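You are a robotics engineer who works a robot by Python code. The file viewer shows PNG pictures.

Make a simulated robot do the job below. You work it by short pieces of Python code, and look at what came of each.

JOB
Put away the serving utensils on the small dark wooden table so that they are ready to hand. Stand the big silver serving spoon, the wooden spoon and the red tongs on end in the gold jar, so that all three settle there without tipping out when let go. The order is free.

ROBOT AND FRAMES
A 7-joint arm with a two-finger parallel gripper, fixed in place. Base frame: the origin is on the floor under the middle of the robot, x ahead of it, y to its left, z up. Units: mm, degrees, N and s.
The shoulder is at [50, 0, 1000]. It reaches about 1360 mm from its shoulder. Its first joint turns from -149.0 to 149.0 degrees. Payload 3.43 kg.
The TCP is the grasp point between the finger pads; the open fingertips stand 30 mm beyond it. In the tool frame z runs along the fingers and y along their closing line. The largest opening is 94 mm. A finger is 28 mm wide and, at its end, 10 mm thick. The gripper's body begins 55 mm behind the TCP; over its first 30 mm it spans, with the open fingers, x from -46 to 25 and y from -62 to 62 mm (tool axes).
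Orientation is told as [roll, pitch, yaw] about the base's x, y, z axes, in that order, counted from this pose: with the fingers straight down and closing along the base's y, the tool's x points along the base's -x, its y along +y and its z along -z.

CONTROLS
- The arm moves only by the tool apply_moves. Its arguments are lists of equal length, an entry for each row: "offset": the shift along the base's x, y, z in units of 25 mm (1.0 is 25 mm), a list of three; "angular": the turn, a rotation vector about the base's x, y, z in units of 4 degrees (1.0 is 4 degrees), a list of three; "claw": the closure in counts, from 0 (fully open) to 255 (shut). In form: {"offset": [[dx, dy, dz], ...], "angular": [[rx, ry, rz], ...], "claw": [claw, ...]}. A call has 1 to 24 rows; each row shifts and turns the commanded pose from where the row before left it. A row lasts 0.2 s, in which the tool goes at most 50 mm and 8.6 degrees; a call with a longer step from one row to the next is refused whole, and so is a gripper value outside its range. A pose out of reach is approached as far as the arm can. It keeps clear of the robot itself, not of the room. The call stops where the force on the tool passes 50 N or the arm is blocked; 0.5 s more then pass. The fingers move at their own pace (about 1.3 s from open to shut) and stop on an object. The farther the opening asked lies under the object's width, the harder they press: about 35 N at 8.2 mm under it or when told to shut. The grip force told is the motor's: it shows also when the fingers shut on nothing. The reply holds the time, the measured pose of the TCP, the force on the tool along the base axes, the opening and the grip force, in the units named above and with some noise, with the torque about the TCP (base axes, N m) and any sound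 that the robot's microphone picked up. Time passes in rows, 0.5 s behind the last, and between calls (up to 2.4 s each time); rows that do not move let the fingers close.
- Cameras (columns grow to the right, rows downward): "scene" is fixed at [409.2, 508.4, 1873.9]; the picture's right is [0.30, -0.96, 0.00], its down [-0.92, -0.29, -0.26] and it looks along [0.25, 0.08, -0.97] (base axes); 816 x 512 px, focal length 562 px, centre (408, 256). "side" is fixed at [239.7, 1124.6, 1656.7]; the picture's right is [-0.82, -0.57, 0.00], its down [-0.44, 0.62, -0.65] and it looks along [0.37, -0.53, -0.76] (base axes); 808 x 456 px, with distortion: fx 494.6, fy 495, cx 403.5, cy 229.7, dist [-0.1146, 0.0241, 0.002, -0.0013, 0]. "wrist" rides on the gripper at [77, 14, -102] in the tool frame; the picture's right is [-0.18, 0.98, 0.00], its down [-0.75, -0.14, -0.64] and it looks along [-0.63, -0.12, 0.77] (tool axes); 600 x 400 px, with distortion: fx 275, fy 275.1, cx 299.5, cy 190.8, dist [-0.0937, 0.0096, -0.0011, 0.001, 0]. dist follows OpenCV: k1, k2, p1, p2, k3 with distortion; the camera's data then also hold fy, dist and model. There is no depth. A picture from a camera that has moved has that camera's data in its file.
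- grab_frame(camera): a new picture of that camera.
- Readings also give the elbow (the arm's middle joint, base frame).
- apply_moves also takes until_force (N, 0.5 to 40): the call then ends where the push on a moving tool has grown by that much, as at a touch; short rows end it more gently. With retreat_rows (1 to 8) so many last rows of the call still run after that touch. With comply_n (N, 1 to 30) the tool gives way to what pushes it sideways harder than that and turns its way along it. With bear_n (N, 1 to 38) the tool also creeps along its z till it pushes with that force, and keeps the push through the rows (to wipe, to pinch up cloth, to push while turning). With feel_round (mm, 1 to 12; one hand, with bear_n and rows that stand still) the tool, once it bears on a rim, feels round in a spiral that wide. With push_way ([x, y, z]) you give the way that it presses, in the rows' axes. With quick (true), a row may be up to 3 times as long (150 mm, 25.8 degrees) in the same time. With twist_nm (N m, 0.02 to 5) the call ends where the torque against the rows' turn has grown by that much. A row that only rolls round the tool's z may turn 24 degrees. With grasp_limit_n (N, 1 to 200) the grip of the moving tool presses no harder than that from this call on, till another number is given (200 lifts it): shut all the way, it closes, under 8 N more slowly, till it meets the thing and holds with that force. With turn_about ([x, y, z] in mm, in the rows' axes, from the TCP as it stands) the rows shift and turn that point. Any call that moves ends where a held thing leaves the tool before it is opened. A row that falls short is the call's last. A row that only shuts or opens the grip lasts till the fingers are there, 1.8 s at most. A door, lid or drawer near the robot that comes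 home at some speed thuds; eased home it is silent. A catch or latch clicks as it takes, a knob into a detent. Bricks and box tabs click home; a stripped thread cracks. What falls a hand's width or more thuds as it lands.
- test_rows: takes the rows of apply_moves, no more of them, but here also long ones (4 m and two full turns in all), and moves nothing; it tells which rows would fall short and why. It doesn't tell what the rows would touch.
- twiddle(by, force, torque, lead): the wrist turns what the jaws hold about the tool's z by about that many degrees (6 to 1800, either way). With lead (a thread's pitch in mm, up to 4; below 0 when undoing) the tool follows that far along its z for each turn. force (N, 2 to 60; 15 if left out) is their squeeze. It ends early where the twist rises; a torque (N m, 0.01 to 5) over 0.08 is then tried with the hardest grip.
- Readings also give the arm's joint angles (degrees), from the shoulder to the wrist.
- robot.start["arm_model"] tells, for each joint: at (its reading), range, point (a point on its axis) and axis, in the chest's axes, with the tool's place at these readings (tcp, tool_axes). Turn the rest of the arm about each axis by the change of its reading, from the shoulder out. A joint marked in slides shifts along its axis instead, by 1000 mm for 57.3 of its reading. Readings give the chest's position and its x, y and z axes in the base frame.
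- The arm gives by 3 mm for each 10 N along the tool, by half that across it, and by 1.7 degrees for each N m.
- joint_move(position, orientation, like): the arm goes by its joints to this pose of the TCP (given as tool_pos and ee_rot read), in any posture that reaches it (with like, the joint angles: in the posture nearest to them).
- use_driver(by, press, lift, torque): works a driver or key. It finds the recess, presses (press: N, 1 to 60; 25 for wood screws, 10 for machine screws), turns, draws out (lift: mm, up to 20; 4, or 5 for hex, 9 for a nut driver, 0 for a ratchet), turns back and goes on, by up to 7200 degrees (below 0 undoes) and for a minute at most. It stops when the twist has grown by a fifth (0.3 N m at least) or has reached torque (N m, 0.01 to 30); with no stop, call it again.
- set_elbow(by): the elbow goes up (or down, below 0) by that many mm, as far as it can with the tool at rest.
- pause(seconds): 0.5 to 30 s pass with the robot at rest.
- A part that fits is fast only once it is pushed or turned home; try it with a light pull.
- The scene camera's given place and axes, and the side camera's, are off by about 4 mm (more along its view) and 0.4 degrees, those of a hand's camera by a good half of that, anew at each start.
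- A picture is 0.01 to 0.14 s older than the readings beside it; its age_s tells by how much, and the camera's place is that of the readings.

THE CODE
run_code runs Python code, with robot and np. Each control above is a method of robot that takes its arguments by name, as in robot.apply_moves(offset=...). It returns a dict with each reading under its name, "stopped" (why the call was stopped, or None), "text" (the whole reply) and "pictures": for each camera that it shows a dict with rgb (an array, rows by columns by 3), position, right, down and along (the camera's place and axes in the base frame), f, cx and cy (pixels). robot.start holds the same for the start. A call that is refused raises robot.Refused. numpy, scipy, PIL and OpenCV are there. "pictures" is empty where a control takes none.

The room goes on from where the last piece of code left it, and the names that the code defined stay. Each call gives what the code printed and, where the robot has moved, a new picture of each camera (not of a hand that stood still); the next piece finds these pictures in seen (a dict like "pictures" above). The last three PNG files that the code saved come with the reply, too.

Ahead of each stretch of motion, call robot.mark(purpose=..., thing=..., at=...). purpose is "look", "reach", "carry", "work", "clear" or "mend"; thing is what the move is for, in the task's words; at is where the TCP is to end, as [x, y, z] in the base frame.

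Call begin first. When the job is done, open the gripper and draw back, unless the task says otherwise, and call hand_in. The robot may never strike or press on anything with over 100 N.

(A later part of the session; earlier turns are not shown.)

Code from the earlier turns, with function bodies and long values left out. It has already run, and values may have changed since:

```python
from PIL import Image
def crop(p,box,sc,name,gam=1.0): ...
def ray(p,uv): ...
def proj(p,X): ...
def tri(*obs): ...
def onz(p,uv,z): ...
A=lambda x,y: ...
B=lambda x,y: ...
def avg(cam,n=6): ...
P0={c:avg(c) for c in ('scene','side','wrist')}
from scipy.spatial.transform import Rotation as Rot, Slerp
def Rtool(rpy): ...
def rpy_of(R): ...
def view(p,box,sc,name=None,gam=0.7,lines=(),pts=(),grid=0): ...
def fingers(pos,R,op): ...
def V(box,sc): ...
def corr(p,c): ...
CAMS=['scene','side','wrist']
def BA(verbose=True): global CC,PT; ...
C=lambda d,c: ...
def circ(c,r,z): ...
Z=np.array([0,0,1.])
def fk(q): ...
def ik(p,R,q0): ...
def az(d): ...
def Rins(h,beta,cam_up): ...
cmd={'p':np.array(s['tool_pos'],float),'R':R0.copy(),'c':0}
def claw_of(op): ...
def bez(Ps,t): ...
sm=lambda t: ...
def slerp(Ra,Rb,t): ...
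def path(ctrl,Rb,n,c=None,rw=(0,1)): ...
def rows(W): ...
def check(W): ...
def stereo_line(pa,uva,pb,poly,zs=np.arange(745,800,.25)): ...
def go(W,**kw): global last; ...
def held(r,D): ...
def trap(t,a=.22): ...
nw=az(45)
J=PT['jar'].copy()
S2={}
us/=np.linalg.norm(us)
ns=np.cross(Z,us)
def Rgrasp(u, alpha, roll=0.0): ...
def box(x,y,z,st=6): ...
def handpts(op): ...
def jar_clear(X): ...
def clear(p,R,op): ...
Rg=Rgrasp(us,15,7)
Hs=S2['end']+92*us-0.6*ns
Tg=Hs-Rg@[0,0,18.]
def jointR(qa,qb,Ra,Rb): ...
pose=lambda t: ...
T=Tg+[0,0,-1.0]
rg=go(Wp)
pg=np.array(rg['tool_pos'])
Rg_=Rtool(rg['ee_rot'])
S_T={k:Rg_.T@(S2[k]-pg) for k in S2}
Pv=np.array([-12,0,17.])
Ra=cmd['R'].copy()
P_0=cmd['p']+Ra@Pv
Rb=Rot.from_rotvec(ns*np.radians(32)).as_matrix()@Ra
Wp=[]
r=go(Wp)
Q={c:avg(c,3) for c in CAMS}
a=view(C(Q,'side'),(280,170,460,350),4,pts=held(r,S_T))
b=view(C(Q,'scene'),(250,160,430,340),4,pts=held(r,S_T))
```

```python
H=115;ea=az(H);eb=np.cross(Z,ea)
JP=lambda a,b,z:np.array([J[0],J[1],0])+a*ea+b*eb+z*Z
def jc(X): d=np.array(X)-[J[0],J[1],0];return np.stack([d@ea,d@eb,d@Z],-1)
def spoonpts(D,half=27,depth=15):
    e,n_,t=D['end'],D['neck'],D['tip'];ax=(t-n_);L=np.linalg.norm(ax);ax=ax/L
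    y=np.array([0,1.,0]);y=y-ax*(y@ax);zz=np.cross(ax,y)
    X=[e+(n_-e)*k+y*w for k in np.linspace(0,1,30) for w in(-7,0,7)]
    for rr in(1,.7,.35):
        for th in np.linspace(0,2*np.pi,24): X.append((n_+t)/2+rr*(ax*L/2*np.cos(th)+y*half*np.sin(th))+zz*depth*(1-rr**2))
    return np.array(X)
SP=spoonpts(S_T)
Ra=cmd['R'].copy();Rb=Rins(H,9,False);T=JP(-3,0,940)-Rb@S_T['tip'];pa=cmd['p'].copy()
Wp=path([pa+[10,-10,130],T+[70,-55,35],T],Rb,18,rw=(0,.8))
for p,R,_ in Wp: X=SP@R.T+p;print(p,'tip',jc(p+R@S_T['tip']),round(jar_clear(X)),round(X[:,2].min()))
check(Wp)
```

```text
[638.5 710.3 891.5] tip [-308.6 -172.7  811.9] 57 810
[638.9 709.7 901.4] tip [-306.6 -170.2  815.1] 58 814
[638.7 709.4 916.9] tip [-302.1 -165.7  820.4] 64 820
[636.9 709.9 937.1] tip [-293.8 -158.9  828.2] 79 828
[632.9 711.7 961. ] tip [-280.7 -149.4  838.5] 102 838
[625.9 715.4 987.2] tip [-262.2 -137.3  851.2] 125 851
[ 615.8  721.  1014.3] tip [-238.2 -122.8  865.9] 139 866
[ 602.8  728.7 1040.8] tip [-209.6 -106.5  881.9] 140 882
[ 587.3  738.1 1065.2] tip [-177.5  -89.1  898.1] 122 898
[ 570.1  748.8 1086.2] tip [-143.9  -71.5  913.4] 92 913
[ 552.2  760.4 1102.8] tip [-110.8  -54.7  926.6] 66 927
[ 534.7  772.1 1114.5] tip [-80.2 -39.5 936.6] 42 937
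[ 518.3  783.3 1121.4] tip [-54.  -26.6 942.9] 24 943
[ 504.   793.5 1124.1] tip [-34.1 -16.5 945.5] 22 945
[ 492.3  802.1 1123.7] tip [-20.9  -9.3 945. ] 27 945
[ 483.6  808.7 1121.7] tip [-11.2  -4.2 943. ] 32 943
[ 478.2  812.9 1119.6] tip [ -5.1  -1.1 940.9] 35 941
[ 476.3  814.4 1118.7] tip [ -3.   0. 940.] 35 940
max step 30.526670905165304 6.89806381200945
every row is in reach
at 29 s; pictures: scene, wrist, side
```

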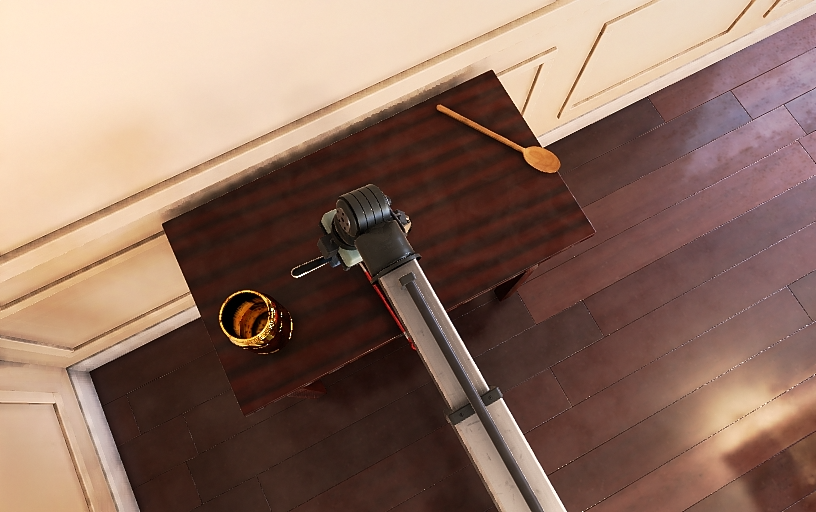

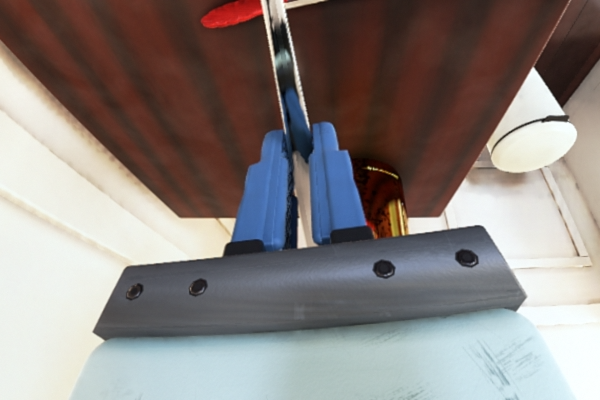

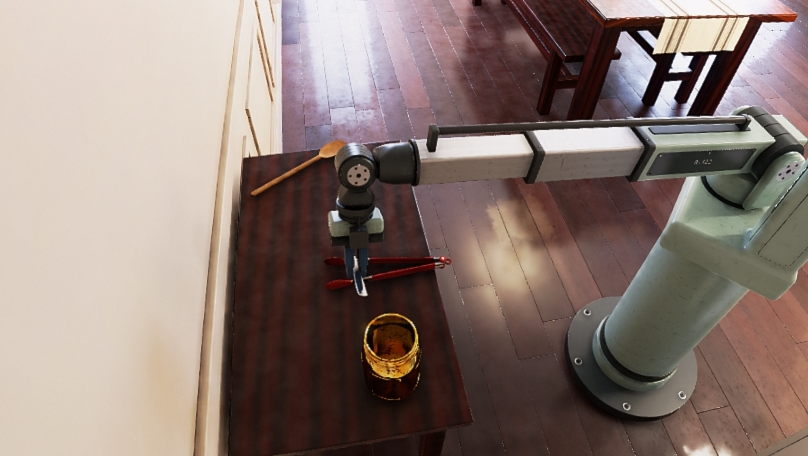

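```python
Wp=path([pa+[15,-12,150],T+[55,-42,65],T],Rb,19,rw=(0.03,.8))
print([round(jar_clear(SP@R.T+p)) for p,R,_ in Wp])
robot.mark(purpose='carry',thing='big silver serving spoon',at=T.tolist())
r=go(Wp)
def look(r,D,name='a.png',L=None):
    global Q
    Q={c:avg(c,3) for c in CAMS};L=[circ(J,41,J[2])] if L is None else L
    a=view(C(Q,'side'),(315,240,465,410),5,pts=held(r,D),lines=L);b=view(C(Q,'scene'),(150,220,320,390),5,pts=held(r,D),lines=L)
    Image.fromarray(np.hstack([a,b])).save(name)
look(r,S_T)
```

```text
[56, 58, 63, 76, 99, 125, 143, 150, 137, 110, 84, 60, 40, 32, 33, 35, 36, 35, 35]
clock: 33.2
tool_pos: [476.0, 814.9, 1119.2]
ee_rot: [0.3, -80.9, 114.9]
ft_force: [-0.4, -0.9, -1.2]
torque: [-0.03, 0.0, 0.0]
opening: 13.4
grip_force: 34.9
joint angles: [-51.3, 100.4, 9.8, 9.1, 75.3, -66.3, -74.4]
STOPPED None | cmd [ 476.3  814.4 1118.7] [  0. -81. 115.]
at 33 s; pictures: scene, wrist, side, a.png
```

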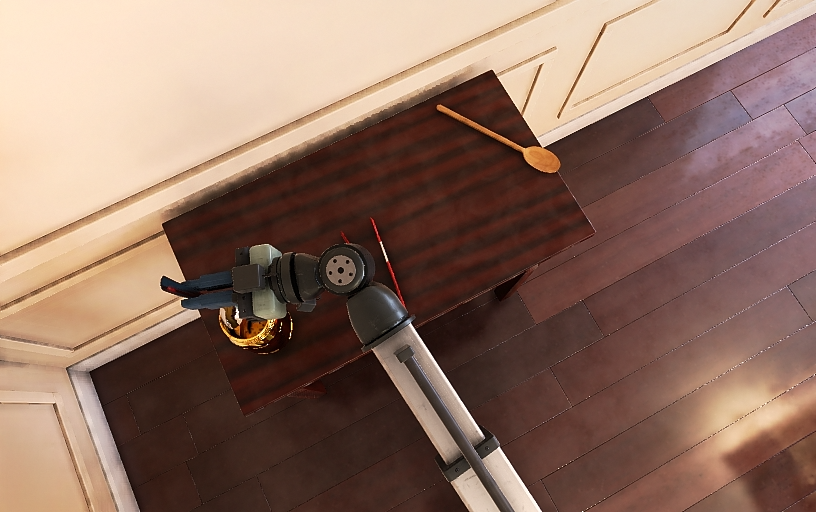

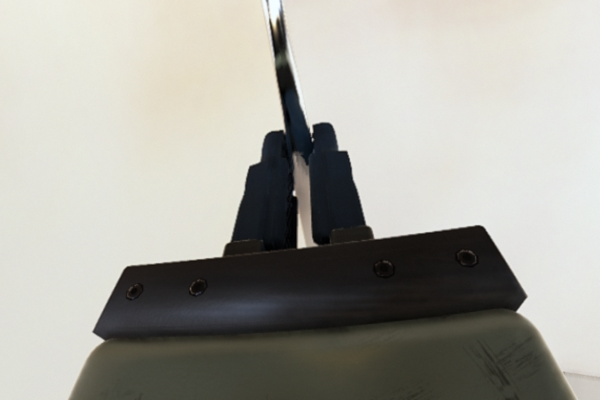

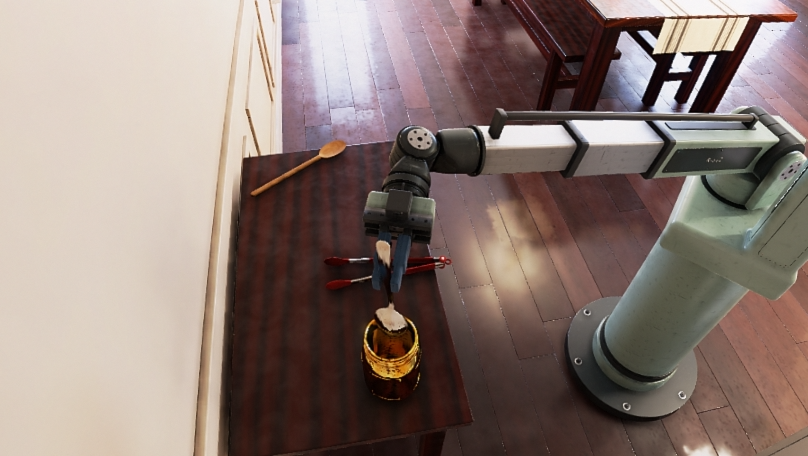

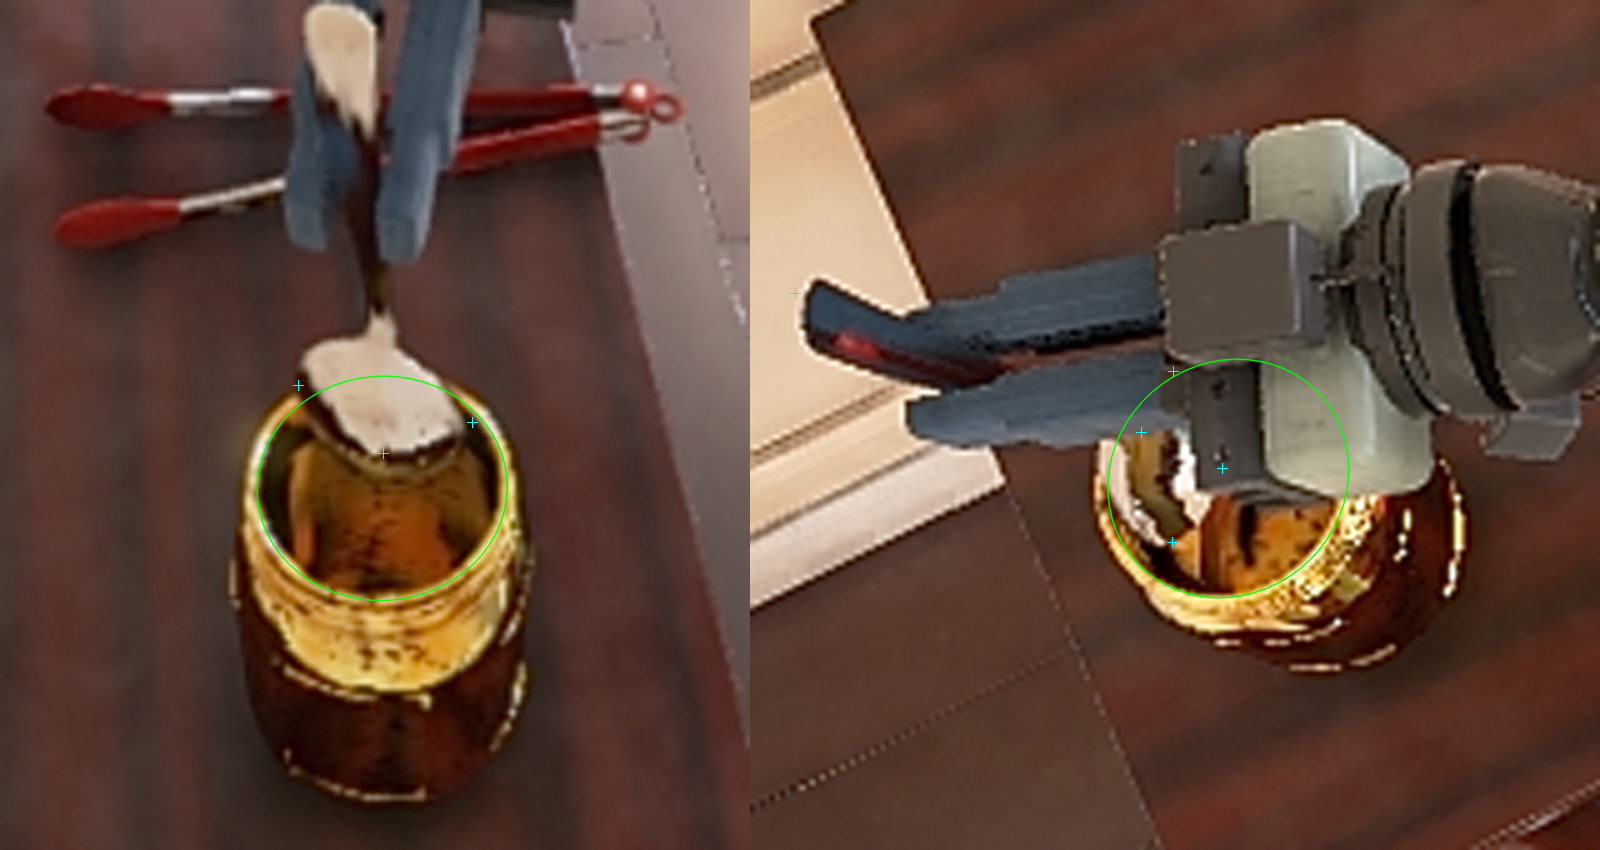

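```python
S_T={'tip':np.array([176.3,0,31.5]),'neck':np.array([97,1,19.]),'end':np.array([-94,-1,9.])}
SP=spoonpts(S_T)
for be,at,zt in ((17,2,768),(17,2,765),(18,0,768),(18,-3,766),(16,4,768),(20,-8,766)):
    R=Rins(H,be,False);p=JP(at,0,zt)-R@S_T['tip']
    print(be,at,zt,'pad',jc(p+R@[14,0,17]),'ftip',jc(p+R@[14,0,30]),clear(p,R,14),clear(p,R,24),round(jar_clear(SP@R.T+p),1))
```

```text
17 2 768 pad [ 35.6   0.  927.4] ftip [ 48.   -0.  923.6] {'fing': 1, 'body': 13, 'cam': 40, 'wrist': 66} {'fing': 1, 'body': 13, 'cam': 40, 'wrist': 66} 7.6
17 2 765 pad [ 35.6   0.  924.4] ftip [ 48.   -0.  920.6] {'fing': -2, 'body': 10, 'cam': 40, 'wrist': 65} {'fing': -2, 'body': 10, 'cam': 40, 'wrist': 65} 7.4
18 0 768 pad [ 36.4   0.  926.8] ftip [ 48.7  -0.  922.8] {'fing': 1, 'body': 13, 'cam': 39, 'wrist': 66} {'fing': 1, 'body': 13, 'cam': 39, 'wrist': 66} 6.8
18 -3 766 pad [ 33.4   0.  924.8] ftip [ 45.7  -0.  920.8] {'fing': -2, 'body': 11, 'cam': 42, 'wrist': 68} {'fing': -1, 'body': 11, 'cam': 42, 'wrist': 68} 9.6
16 4 768 pad [ 34.8   0.  928. ] ftip [ 47.3   0.  924.4] {'fing': 1, 'body': 12, 'cam': 40, 'wrist': 66} {'fing': 2, 'body': 12, 'cam': 40, 'wrist': 66} 8.4
20 -8 766 pad [ 33.9  -0.  923.5] ftip [ 46.1  -0.  919. ] {'fing': -2, 'body': 13, 'cam': 42, 'wrist': 68} {'fing': -2, 'body': 13, 'cam': 42, 'wrist': 68} 8.4
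at 33 s; pictures: none, as the robot has not moved
```

```python
def tippath(tipT,ctrl,Rb,n,rw=(0,1)):
    t0=cmd['p']+cmd['R']@tipT;out=[]
    for i in range(1,n+1):
        t=i/n;R=slerp(cmd['R'],Rb,sm((t-rw[0])/(rw[1]-rw[0])))
        out.append((bez([t0]+list(ctrl),sm(t))-R@tipT,R,cmd['c']))
    return out
Rb=Rins(H,18,False)
Wp=tippath(S_T['tip'],[JP(-10,0,910),JP(-6,0,830),JP(1,0,784)],Rb,13,rw=(.25,1))
print([round(jar_clear(SP@R.T+p)) for p,R,_ in Wp],[min(clear(p,R,14).values()) for p,R,_ in Wp])
Tend=JP(1,0,770.5)-Rb@S_T['tip']
robot.mark(purpose='carry',thing='big silver serving spoon',at=Tend.tolist())
r=go(Wp)
if not r['stopped'] and np.linalg.norm(r['ft_force'])<4:
    p=cmd['p'].copy()
    r=go([(p+(Tend-p)*i/7,Rb,255) for i in range(1,8)],until_force=2.5)
look(r,S_T)
```

```text
[34, 31, 25, 20, 15, 13, 13, 15, 19, 19, 16, 12, 10] [121, 118, 113, 104, 94, 83, 72, 64, 52, 36, 25, 18, 16]
clock: 36.1
tool_pos: [464.0, 839.1, 963.0]
ee_rot: [0.1, -71.9, 115.0]
ft_force: [0.6, 0.4, -1.6]
torque: [0.01, 0.01, -0.04]
opening: 13.4
grip_force: 34.7
joint angles: [-53.5, 91.7, 9.8, 9.2, 68.9, -63.8, -78.7]
STOPPED None | cmd [464.8 839.2 961.4] [  0. -72. 115.]
clock: 38.0
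tool_pos: [464.8, 840.4, 949.4]
ee_rot: [0.1, -71.9, 115.0]
ft_force: [0.0, 0.4, -1.1]
torque: [0.01, -0.03, 0.04]
opening: 13.4
grip_force: 35.1
joint angles: [-53.4, 90.8, 9.8, 9.2, 69.3, -63.5, -79.6]
STOPPED None | cmd [464.8 839.2 947.9] [ -0. -72. 115.]
at 38 s; pictures: scene, wrist, side, a.png
```

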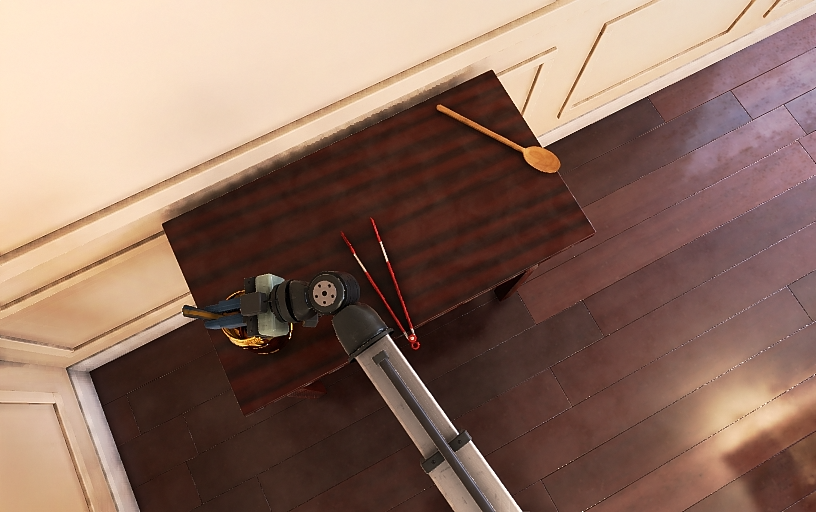

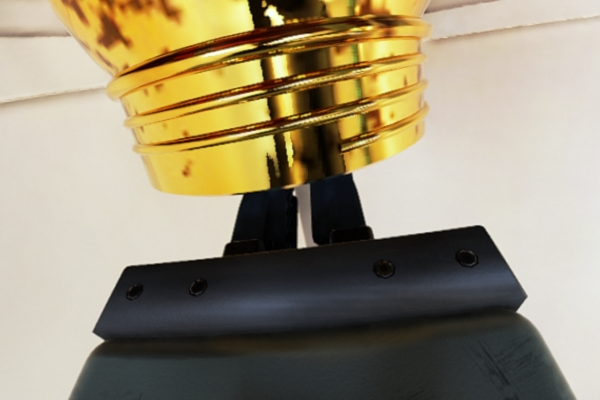

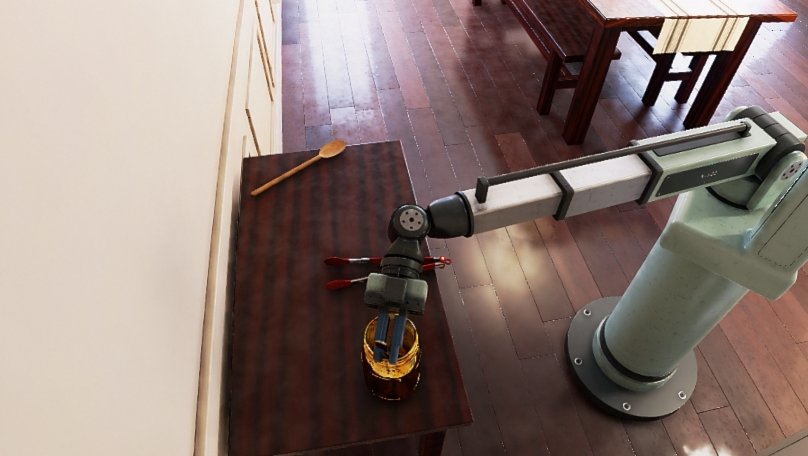

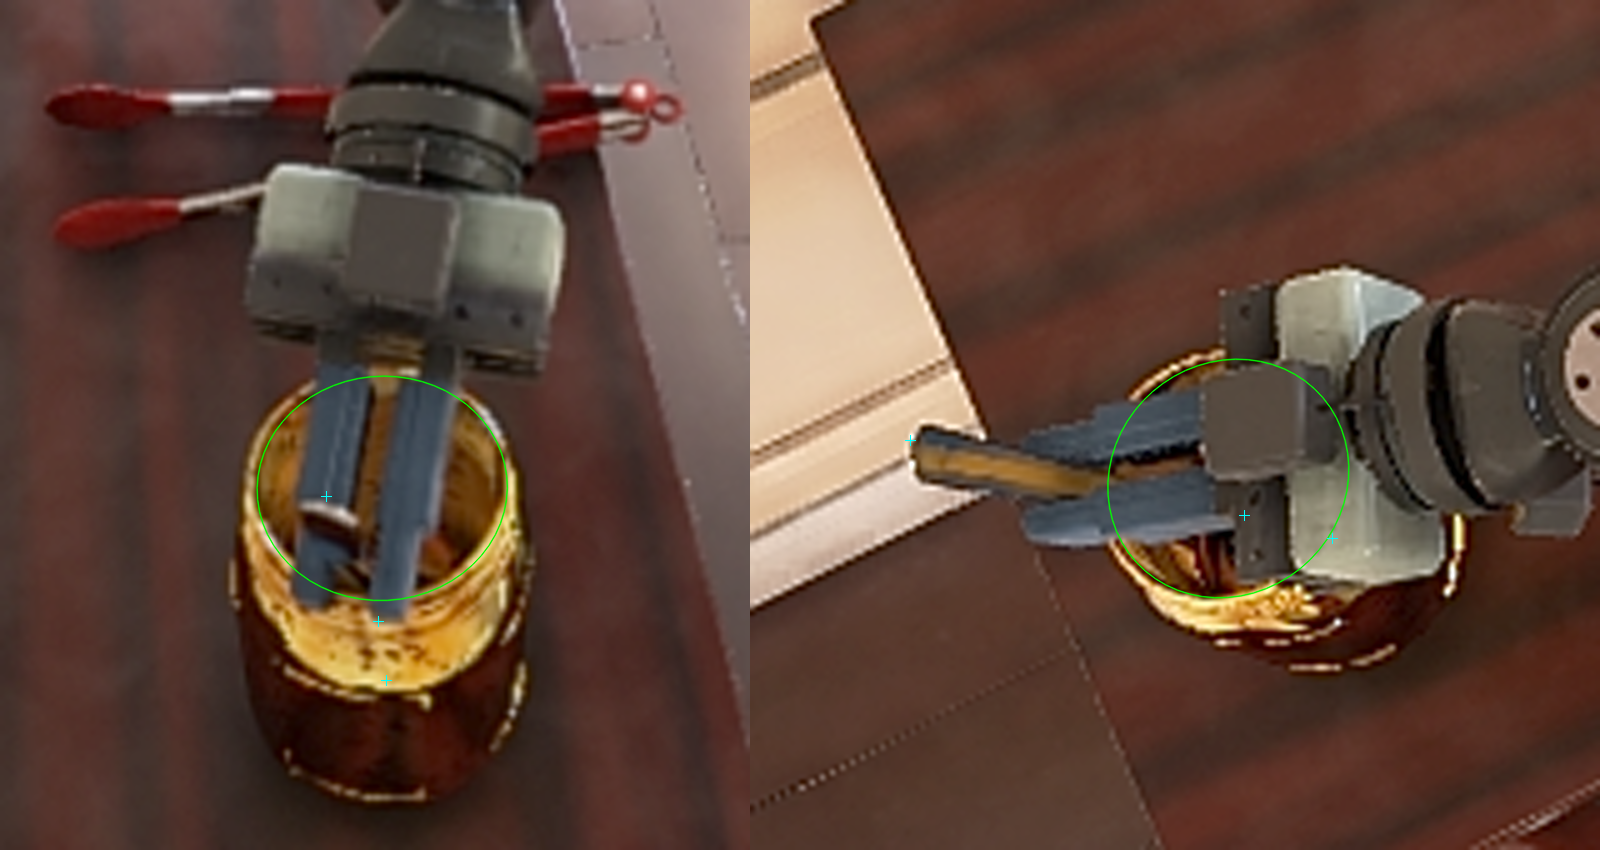

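```python
uw=PT['w_tip']-PT['w_end'];uw[2]=0;uw/=np.linalg.norm(uw);nw_=np.cross(Z,uw)
Gw=PT['w_tip']-190*uw;Rw=Rgrasp(uw,0)
Tp=np.array([Gw[0],Gw[1],840.]);print(Tp,rpy_of(Rw))
p,R=cmd['p'].copy(),cmd['R'].copy();c=claw_of(27)
T=p-R[:,2]*70+[0,0,12]
robot.mark(purpose='clear',thing='big silver serving spoon',at=T.tolist())
r=go([(p,R,c),(p,R,c),(p,R,c)]+path([T],R,6,c))
Wp=path([T-150*ea+[0,0,15],Tp+[-60,30,130],Tp],Rw,24,claw_of(40),rw=(.12,.88))
print([min(clear(p,R,40).values()) for p,R,_ in Wp[:10]],max((np.vstack(list(handpts(40).values()))@R.T+p).dot(nw).max() for p,R,_ in Wp))
check(Wp)
if not r['stopped']:
    robot.mark(purpose='reach',thing='wooden spoon',at=Tp.tolist())
    r=go(Wp)
P5={c:avg(c,4) for c in CAMS};r5=r
look(r,{'a':np.zeros(3)})
view(C(P5,'wrist'),(130,0,480,280),4,'b.png',pts=[PT['w_neck'],PT['w_end']],lines=fingers(np.array([Gw[0],Gw[1],791]),Rw,42));
```

```text
[1018.6  531.1  840. ] [ 0.   0.  78.1]
clock: 40.6
tool_pos: [492.2, 778.6, 982.9]
ee_rot: [0.1, -71.9, 115.0]
ft_force: [0.0, -0.4, -0.4]
torque: [-0.01, 0.01, 0.0]
opening: 26.5
grip_force: 0.0
joint angles: [-49.2, 93.2, 9.0, 8.4, 69.1, -68.3, -78.8]
STOPPED None | cmd [492.9 778.8 981.5] [ -0. -72. 115.]
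[35, 36, 36, 38, 46, 62, 84, 110, 140, 175] 1151.434443944044
max step 46.65759771148519 6.532249161319453
every row is in reach
clock: 45.7
tool_pos: [1019.7, 530.7, 839.7]
ee_rot: [-0.2, 0.0, 78.1]
ft_force: [0.0, 0.3, -0.3]
torque: [0.0, 0.01, -0.02]
opening: 40.4
grip_force: 0.1
joint angles: [-28.8, 92.1, 17.6, 17.1, -0.2, -92.0, -49.4]
STOPPED None | cmd [1018.6  531.1  840. ] [ 0.   0.  78.1]
at 46 s; pictures: scene, wrist, side, a.png, b.png
```

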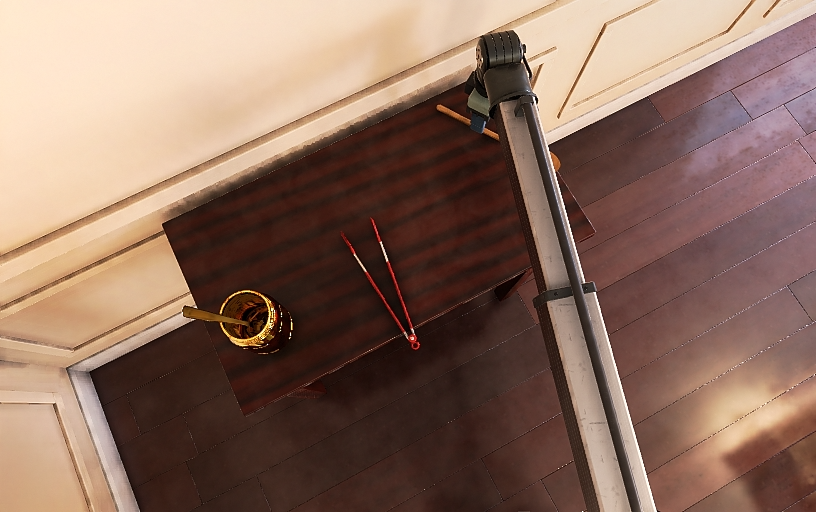

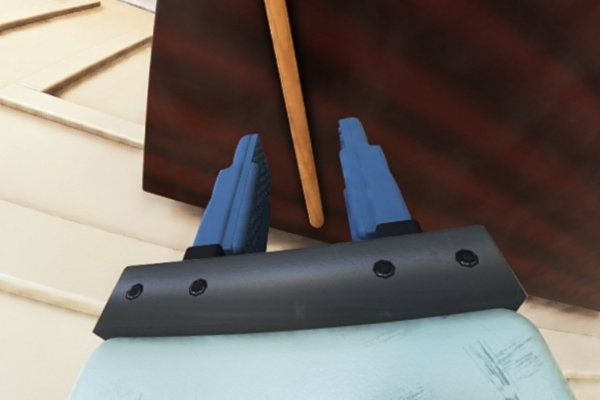

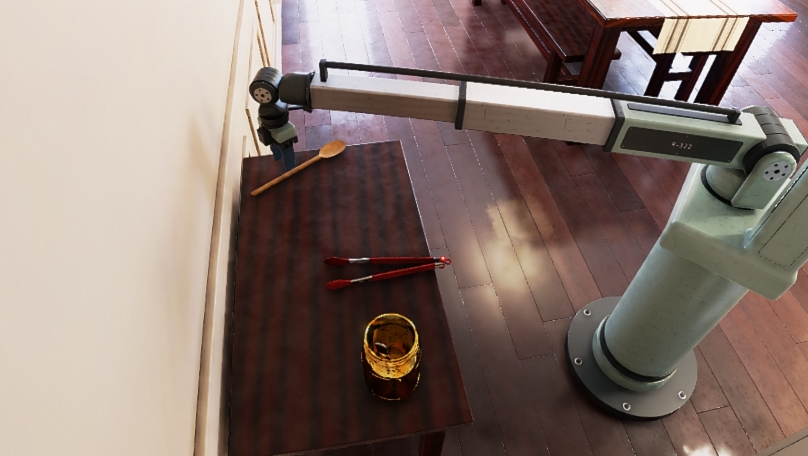

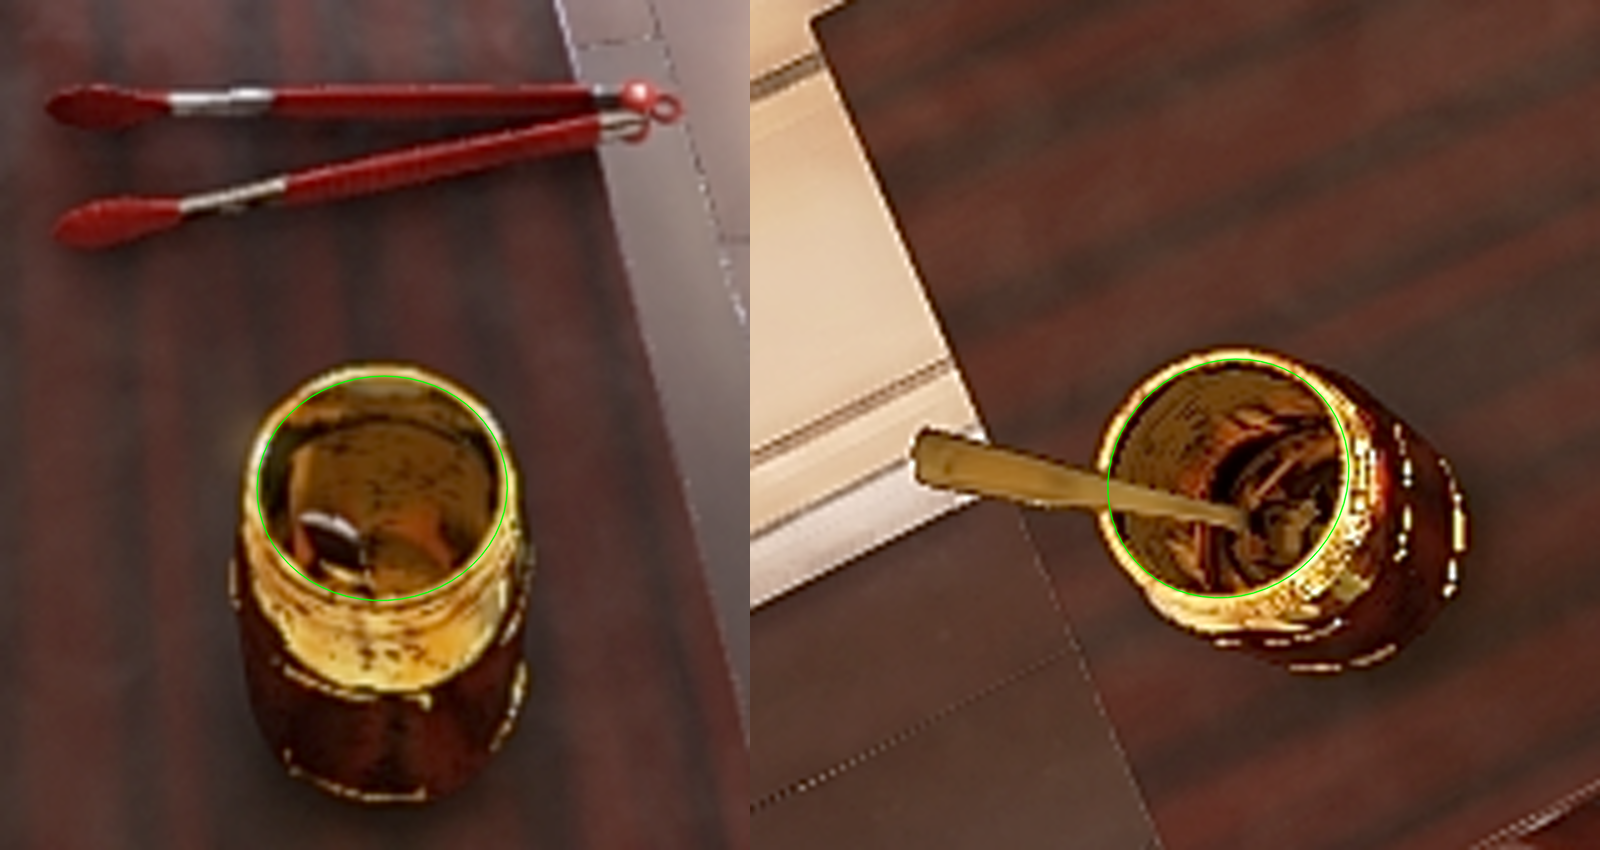

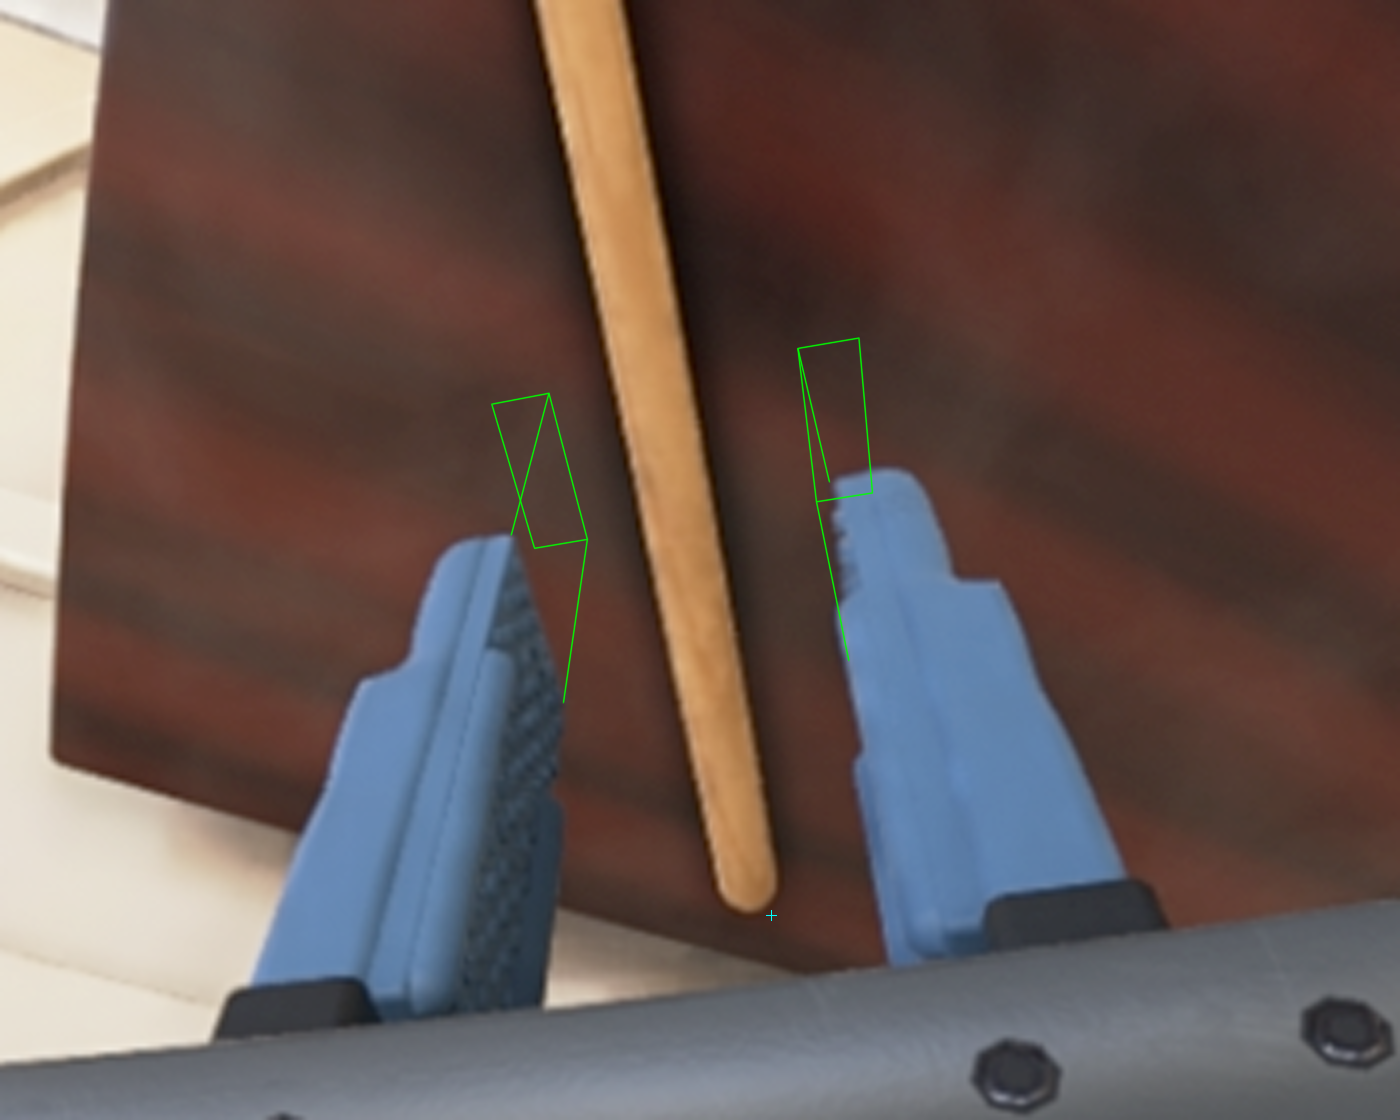

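```python
Wv=V((130,0),4);wr=C(P5,'wrist')
for z in (767,771):
    X=[onz(wr,Wv(*u),z) for u in ((579,0),(660,450),(752,912))]
    print(z,[((x-Gw)@uw).round(1) for x in X],[((x-Gw)@nw_).round(1) for x in X])
print('width',np.linalg.norm(onz(wr,Wv(622,456),768)-onz(wr,Wv(699,443),768)),np.linalg.norm(onz(wr,Wv(536,16),768)-onz(wr,Wv(624,0),768)),np.linalg.norm(onz(wr,Wv(711,860),768)-onz(wr,Wv(773,850),768)))
print('corner',onz(wr,Wv(51,760),760.3),PT['c_far_wall'])
print(tri((wr,Wv(752,912)),(C(P0,'scene'),A(859,170)),(C(P0,'side'),B(123,299))))
poly=[B(*u) for u in ((125,298),(262,221),(402,146))]
for u in ((579,0),(660,450),(745,870)): print(stereo_line(wr,Wv(*u),C(P0,'side'),poly))
print('silver end',*[jc(tri((C(Q,'side'),V((315,240),5)(329,514)),(C(Q,'scene'),V((150,220),5)(913-750,447)))[0])])
view(C(P0,'side'),(240,130,360,205),11,'a.png');view(C(P0,'scene'),(430,90,570,185),10,'b.png');
```

```text
767 [np.float64(69.1), np.float64(3.1), np.float64(-111.9)] [np.float64(2.2), np.float64(3.9), np.float64(4.7)]
771 [np.float64(69.3), np.float64(4.8), np.float64(-107.5)] [np.float64(1.8), np.float64(3.5), np.float64(4.2)]
width 13.042545334871953 12.04137149630645 13.90010697588756
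corner [1175.5  543.5  760.3] [1173.2  545.4  760.3]
(array([1043.9,  637. ,  769.6]), [1.4, 2.5, 1.2])
(np.float64(0.021745761759893505), array([1006.4,  463. ,  768. ]))
(np.float64(0.007310412250148625), array([1021.4,  526.6,  768.8]))
(np.float64(0.0161990985472847), array([1042. ,  623.1,  770. ]))
silver end [  66.1   -0.7 1029.1]
at 46 s; pictures: a.png, b.png
```

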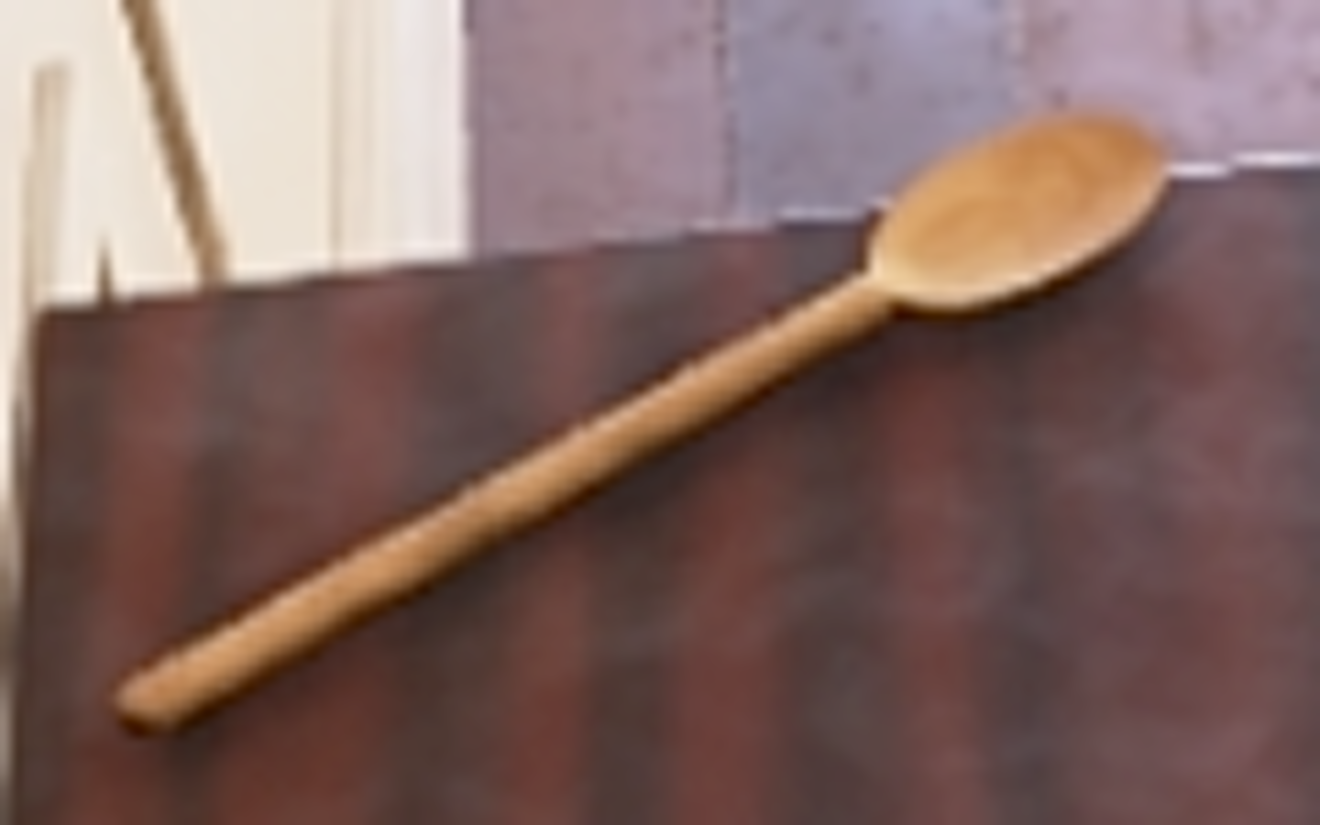

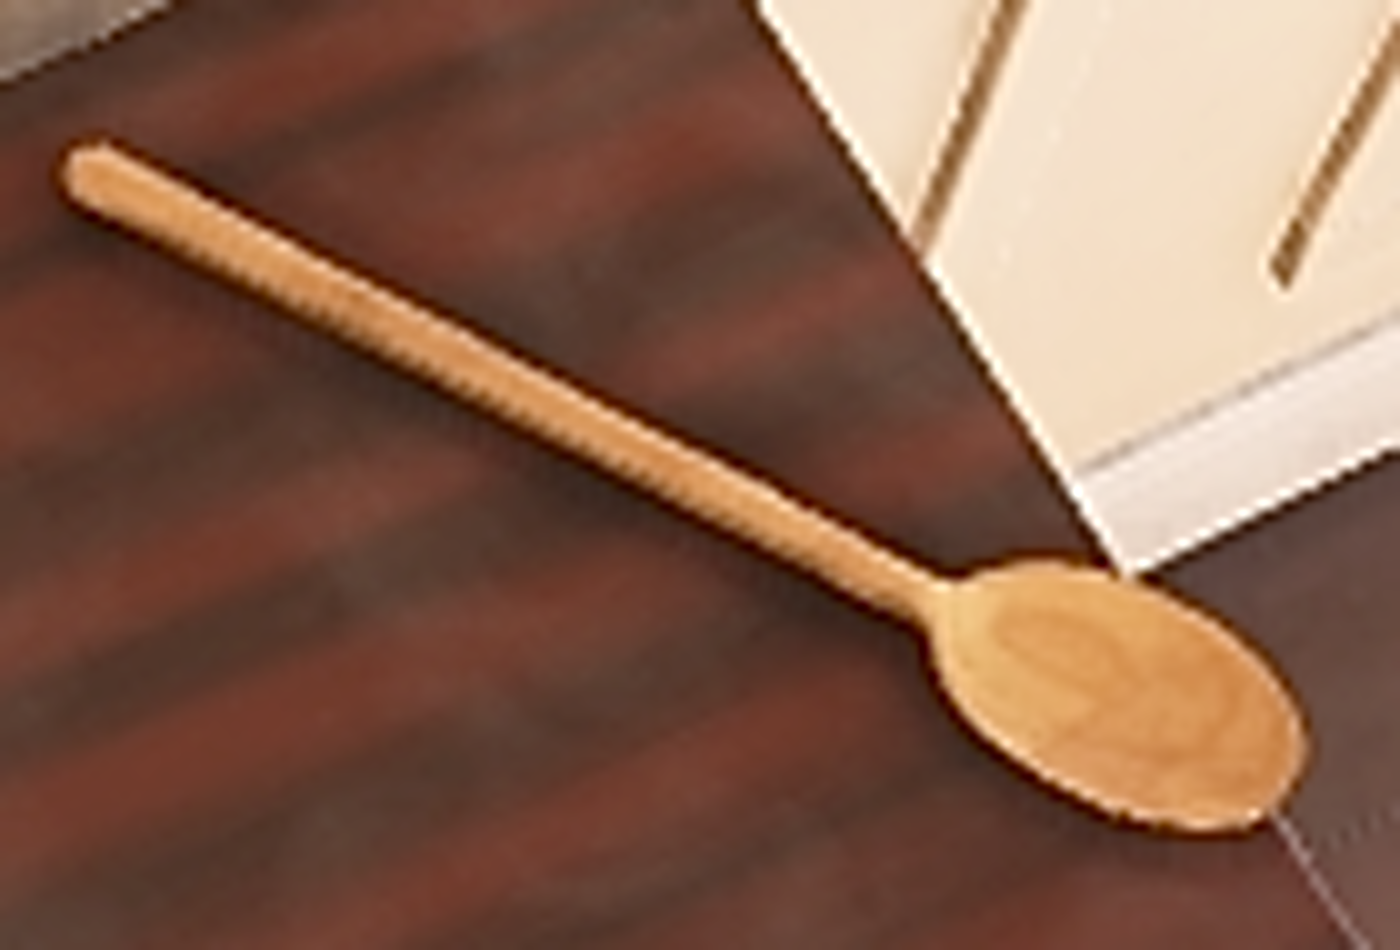

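```python
Wd={'end':np.array([1044.5,637.5,768.5]),'neck':PT['w_neck']+1.5*nw_-[0,0,3],'tip':PT['w_tip']+1*nw_+[0,0,2]}
uw=Wd['tip']-Wd['end'];uw[2]=0;uw/=np.linalg.norm(uw);Rw=Rgrasp(uw,0)
T=Gw+3.2*nw_;T[2]=790.5
robot.mark(purpose='reach',thing='wooden spoon',at=T.tolist())
r=go(path([T+[0,0,18],T],Rw,8))
if r['tool_pos'][2]<791.5 and r['ft_force'][2]<7:
    rg=go([(cmd['p'],cmd['R'],255)])
```

```text
clock: 47.6
tool_pos: [1021.2, 532.8, 791.2]
ee_rot: [-0.2, 0.1, 77.6]
ft_force: [0.7, -0.4, -0.7]
torque: [-0.05, -0.03, 0.03]
opening: 40.4
grip_force: 0.1
joint angles: [-28.7, 89.6, 17.7, 17.2, -0.2, -89.5, -48.9]
STOPPED None | cmd [1021.7  530.4  790.5] [ 0.   0.  77.6]
clock: 48.8
tool_pos: [1021.2, 532.8, 791.3]
ee_rot: [-0.2, 0.1, 77.7]
ft_force: [0.3, 0.7, 0.8]
mean force: [-0.04, 0.1, 0.06]
torque: [-0.01, 0.0, -0.02]
opening: 10.5
grip_force: 35.0
joint angles: [-28.7, 89.6, 17.7, 17.2, -0.2, -89.5, -48.9]
STOPPED None | cmd [1021.7  530.4  790.5] [ 0.   0.  77.6]
at 49 s; pictures: scene, wrist, side
```

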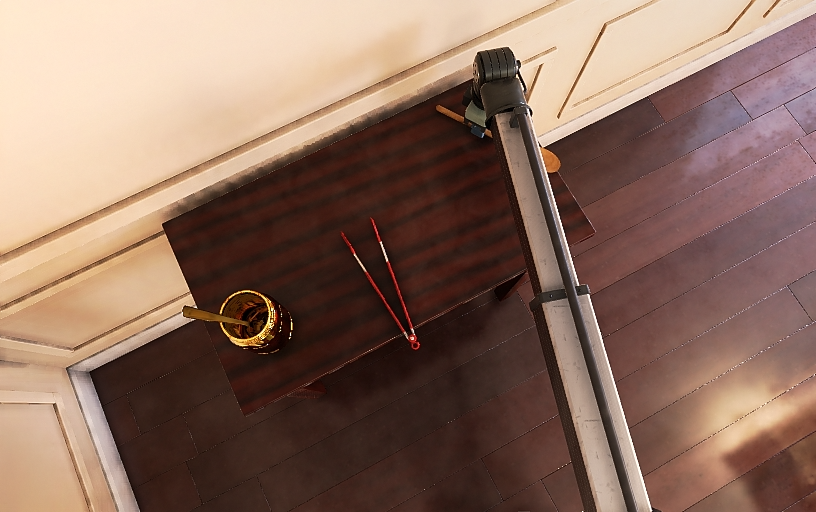

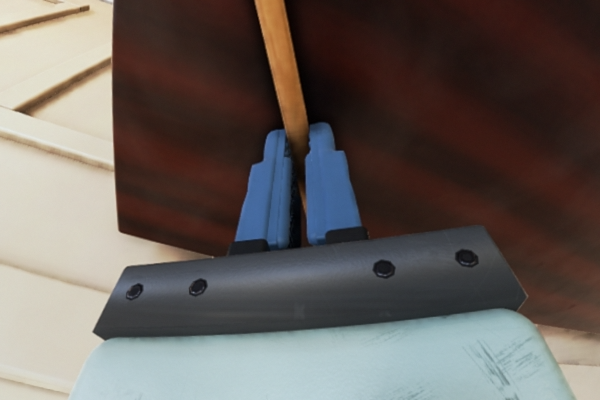

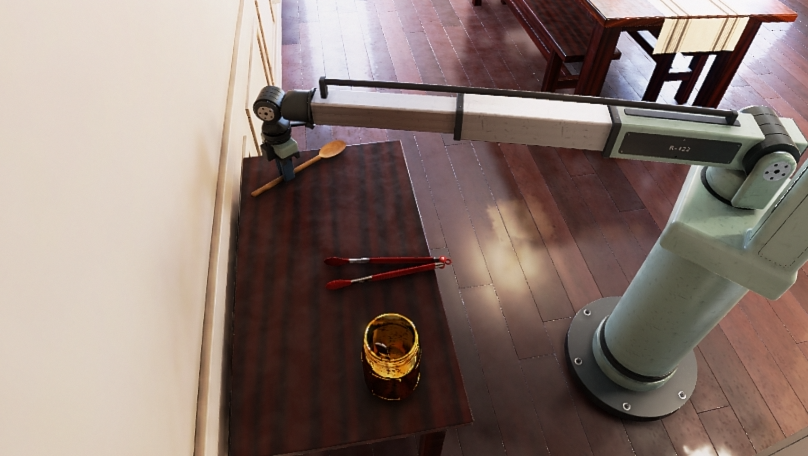

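```python
pg=np.array(rg['tool_pos']);Rg_=Rtool(rg['ee_rot'])
W_T={k:Rg_.T@(Wd[k]-pg) for k in Wd};print(W_T)
w0=avg('wrist',2)
T=cmd['p']+[-25,12,65];Rb=slerp(cmd['R'],Rins(H,8,False),.1)
robot.mark(purpose='carry',thing='wooden spoon',at=T.tolist())
r=go(path([cmd['p']+[0,0,40],T],Rb,7,rw=(.25,1)))
Q={c:avg(c,3) for c in CAMS}
a=view(C(Q,'side'),(220,90,380,230),5,pts=held(r,W_T));b=view(C(Q,'scene'),(410,60,570,200),5,pts=held(r,W_T))
Image.fromarray(np.hstack([a,b])).save('a.png')
Image.fromarray(np.hstack([view(w0,(220,0,380,260),4),view(Q['wrist'],(220,0,380,260),4)])).save('b.png')
```

```text
{'end': array([-107.3,   -0.4,   22.6]), 'neck': array([107.2,   3. ,  21.4]), 'tip': array([192.2,  -0.1,  20. ])}
clock: 50.6
tool_pos: [997.0, 542.3, 857.0]
ee_rot: [2.6, -8.0, 80.4]
ft_force: [0.0, -0.4, -0.9]
torque: [0.06, 0.0, 0.0]
opening: 10.5
grip_force: 35.5
joint angles: [-28.4, 92.9, 17.0, 16.4, 7.9, -90.0, -52.1]
STOPPED None | cmd [996.7 542.4 855.5] [ 2.5 -8.  80.5]
at 51 s; pictures: scene, wrist, side, a.png, b.png
```

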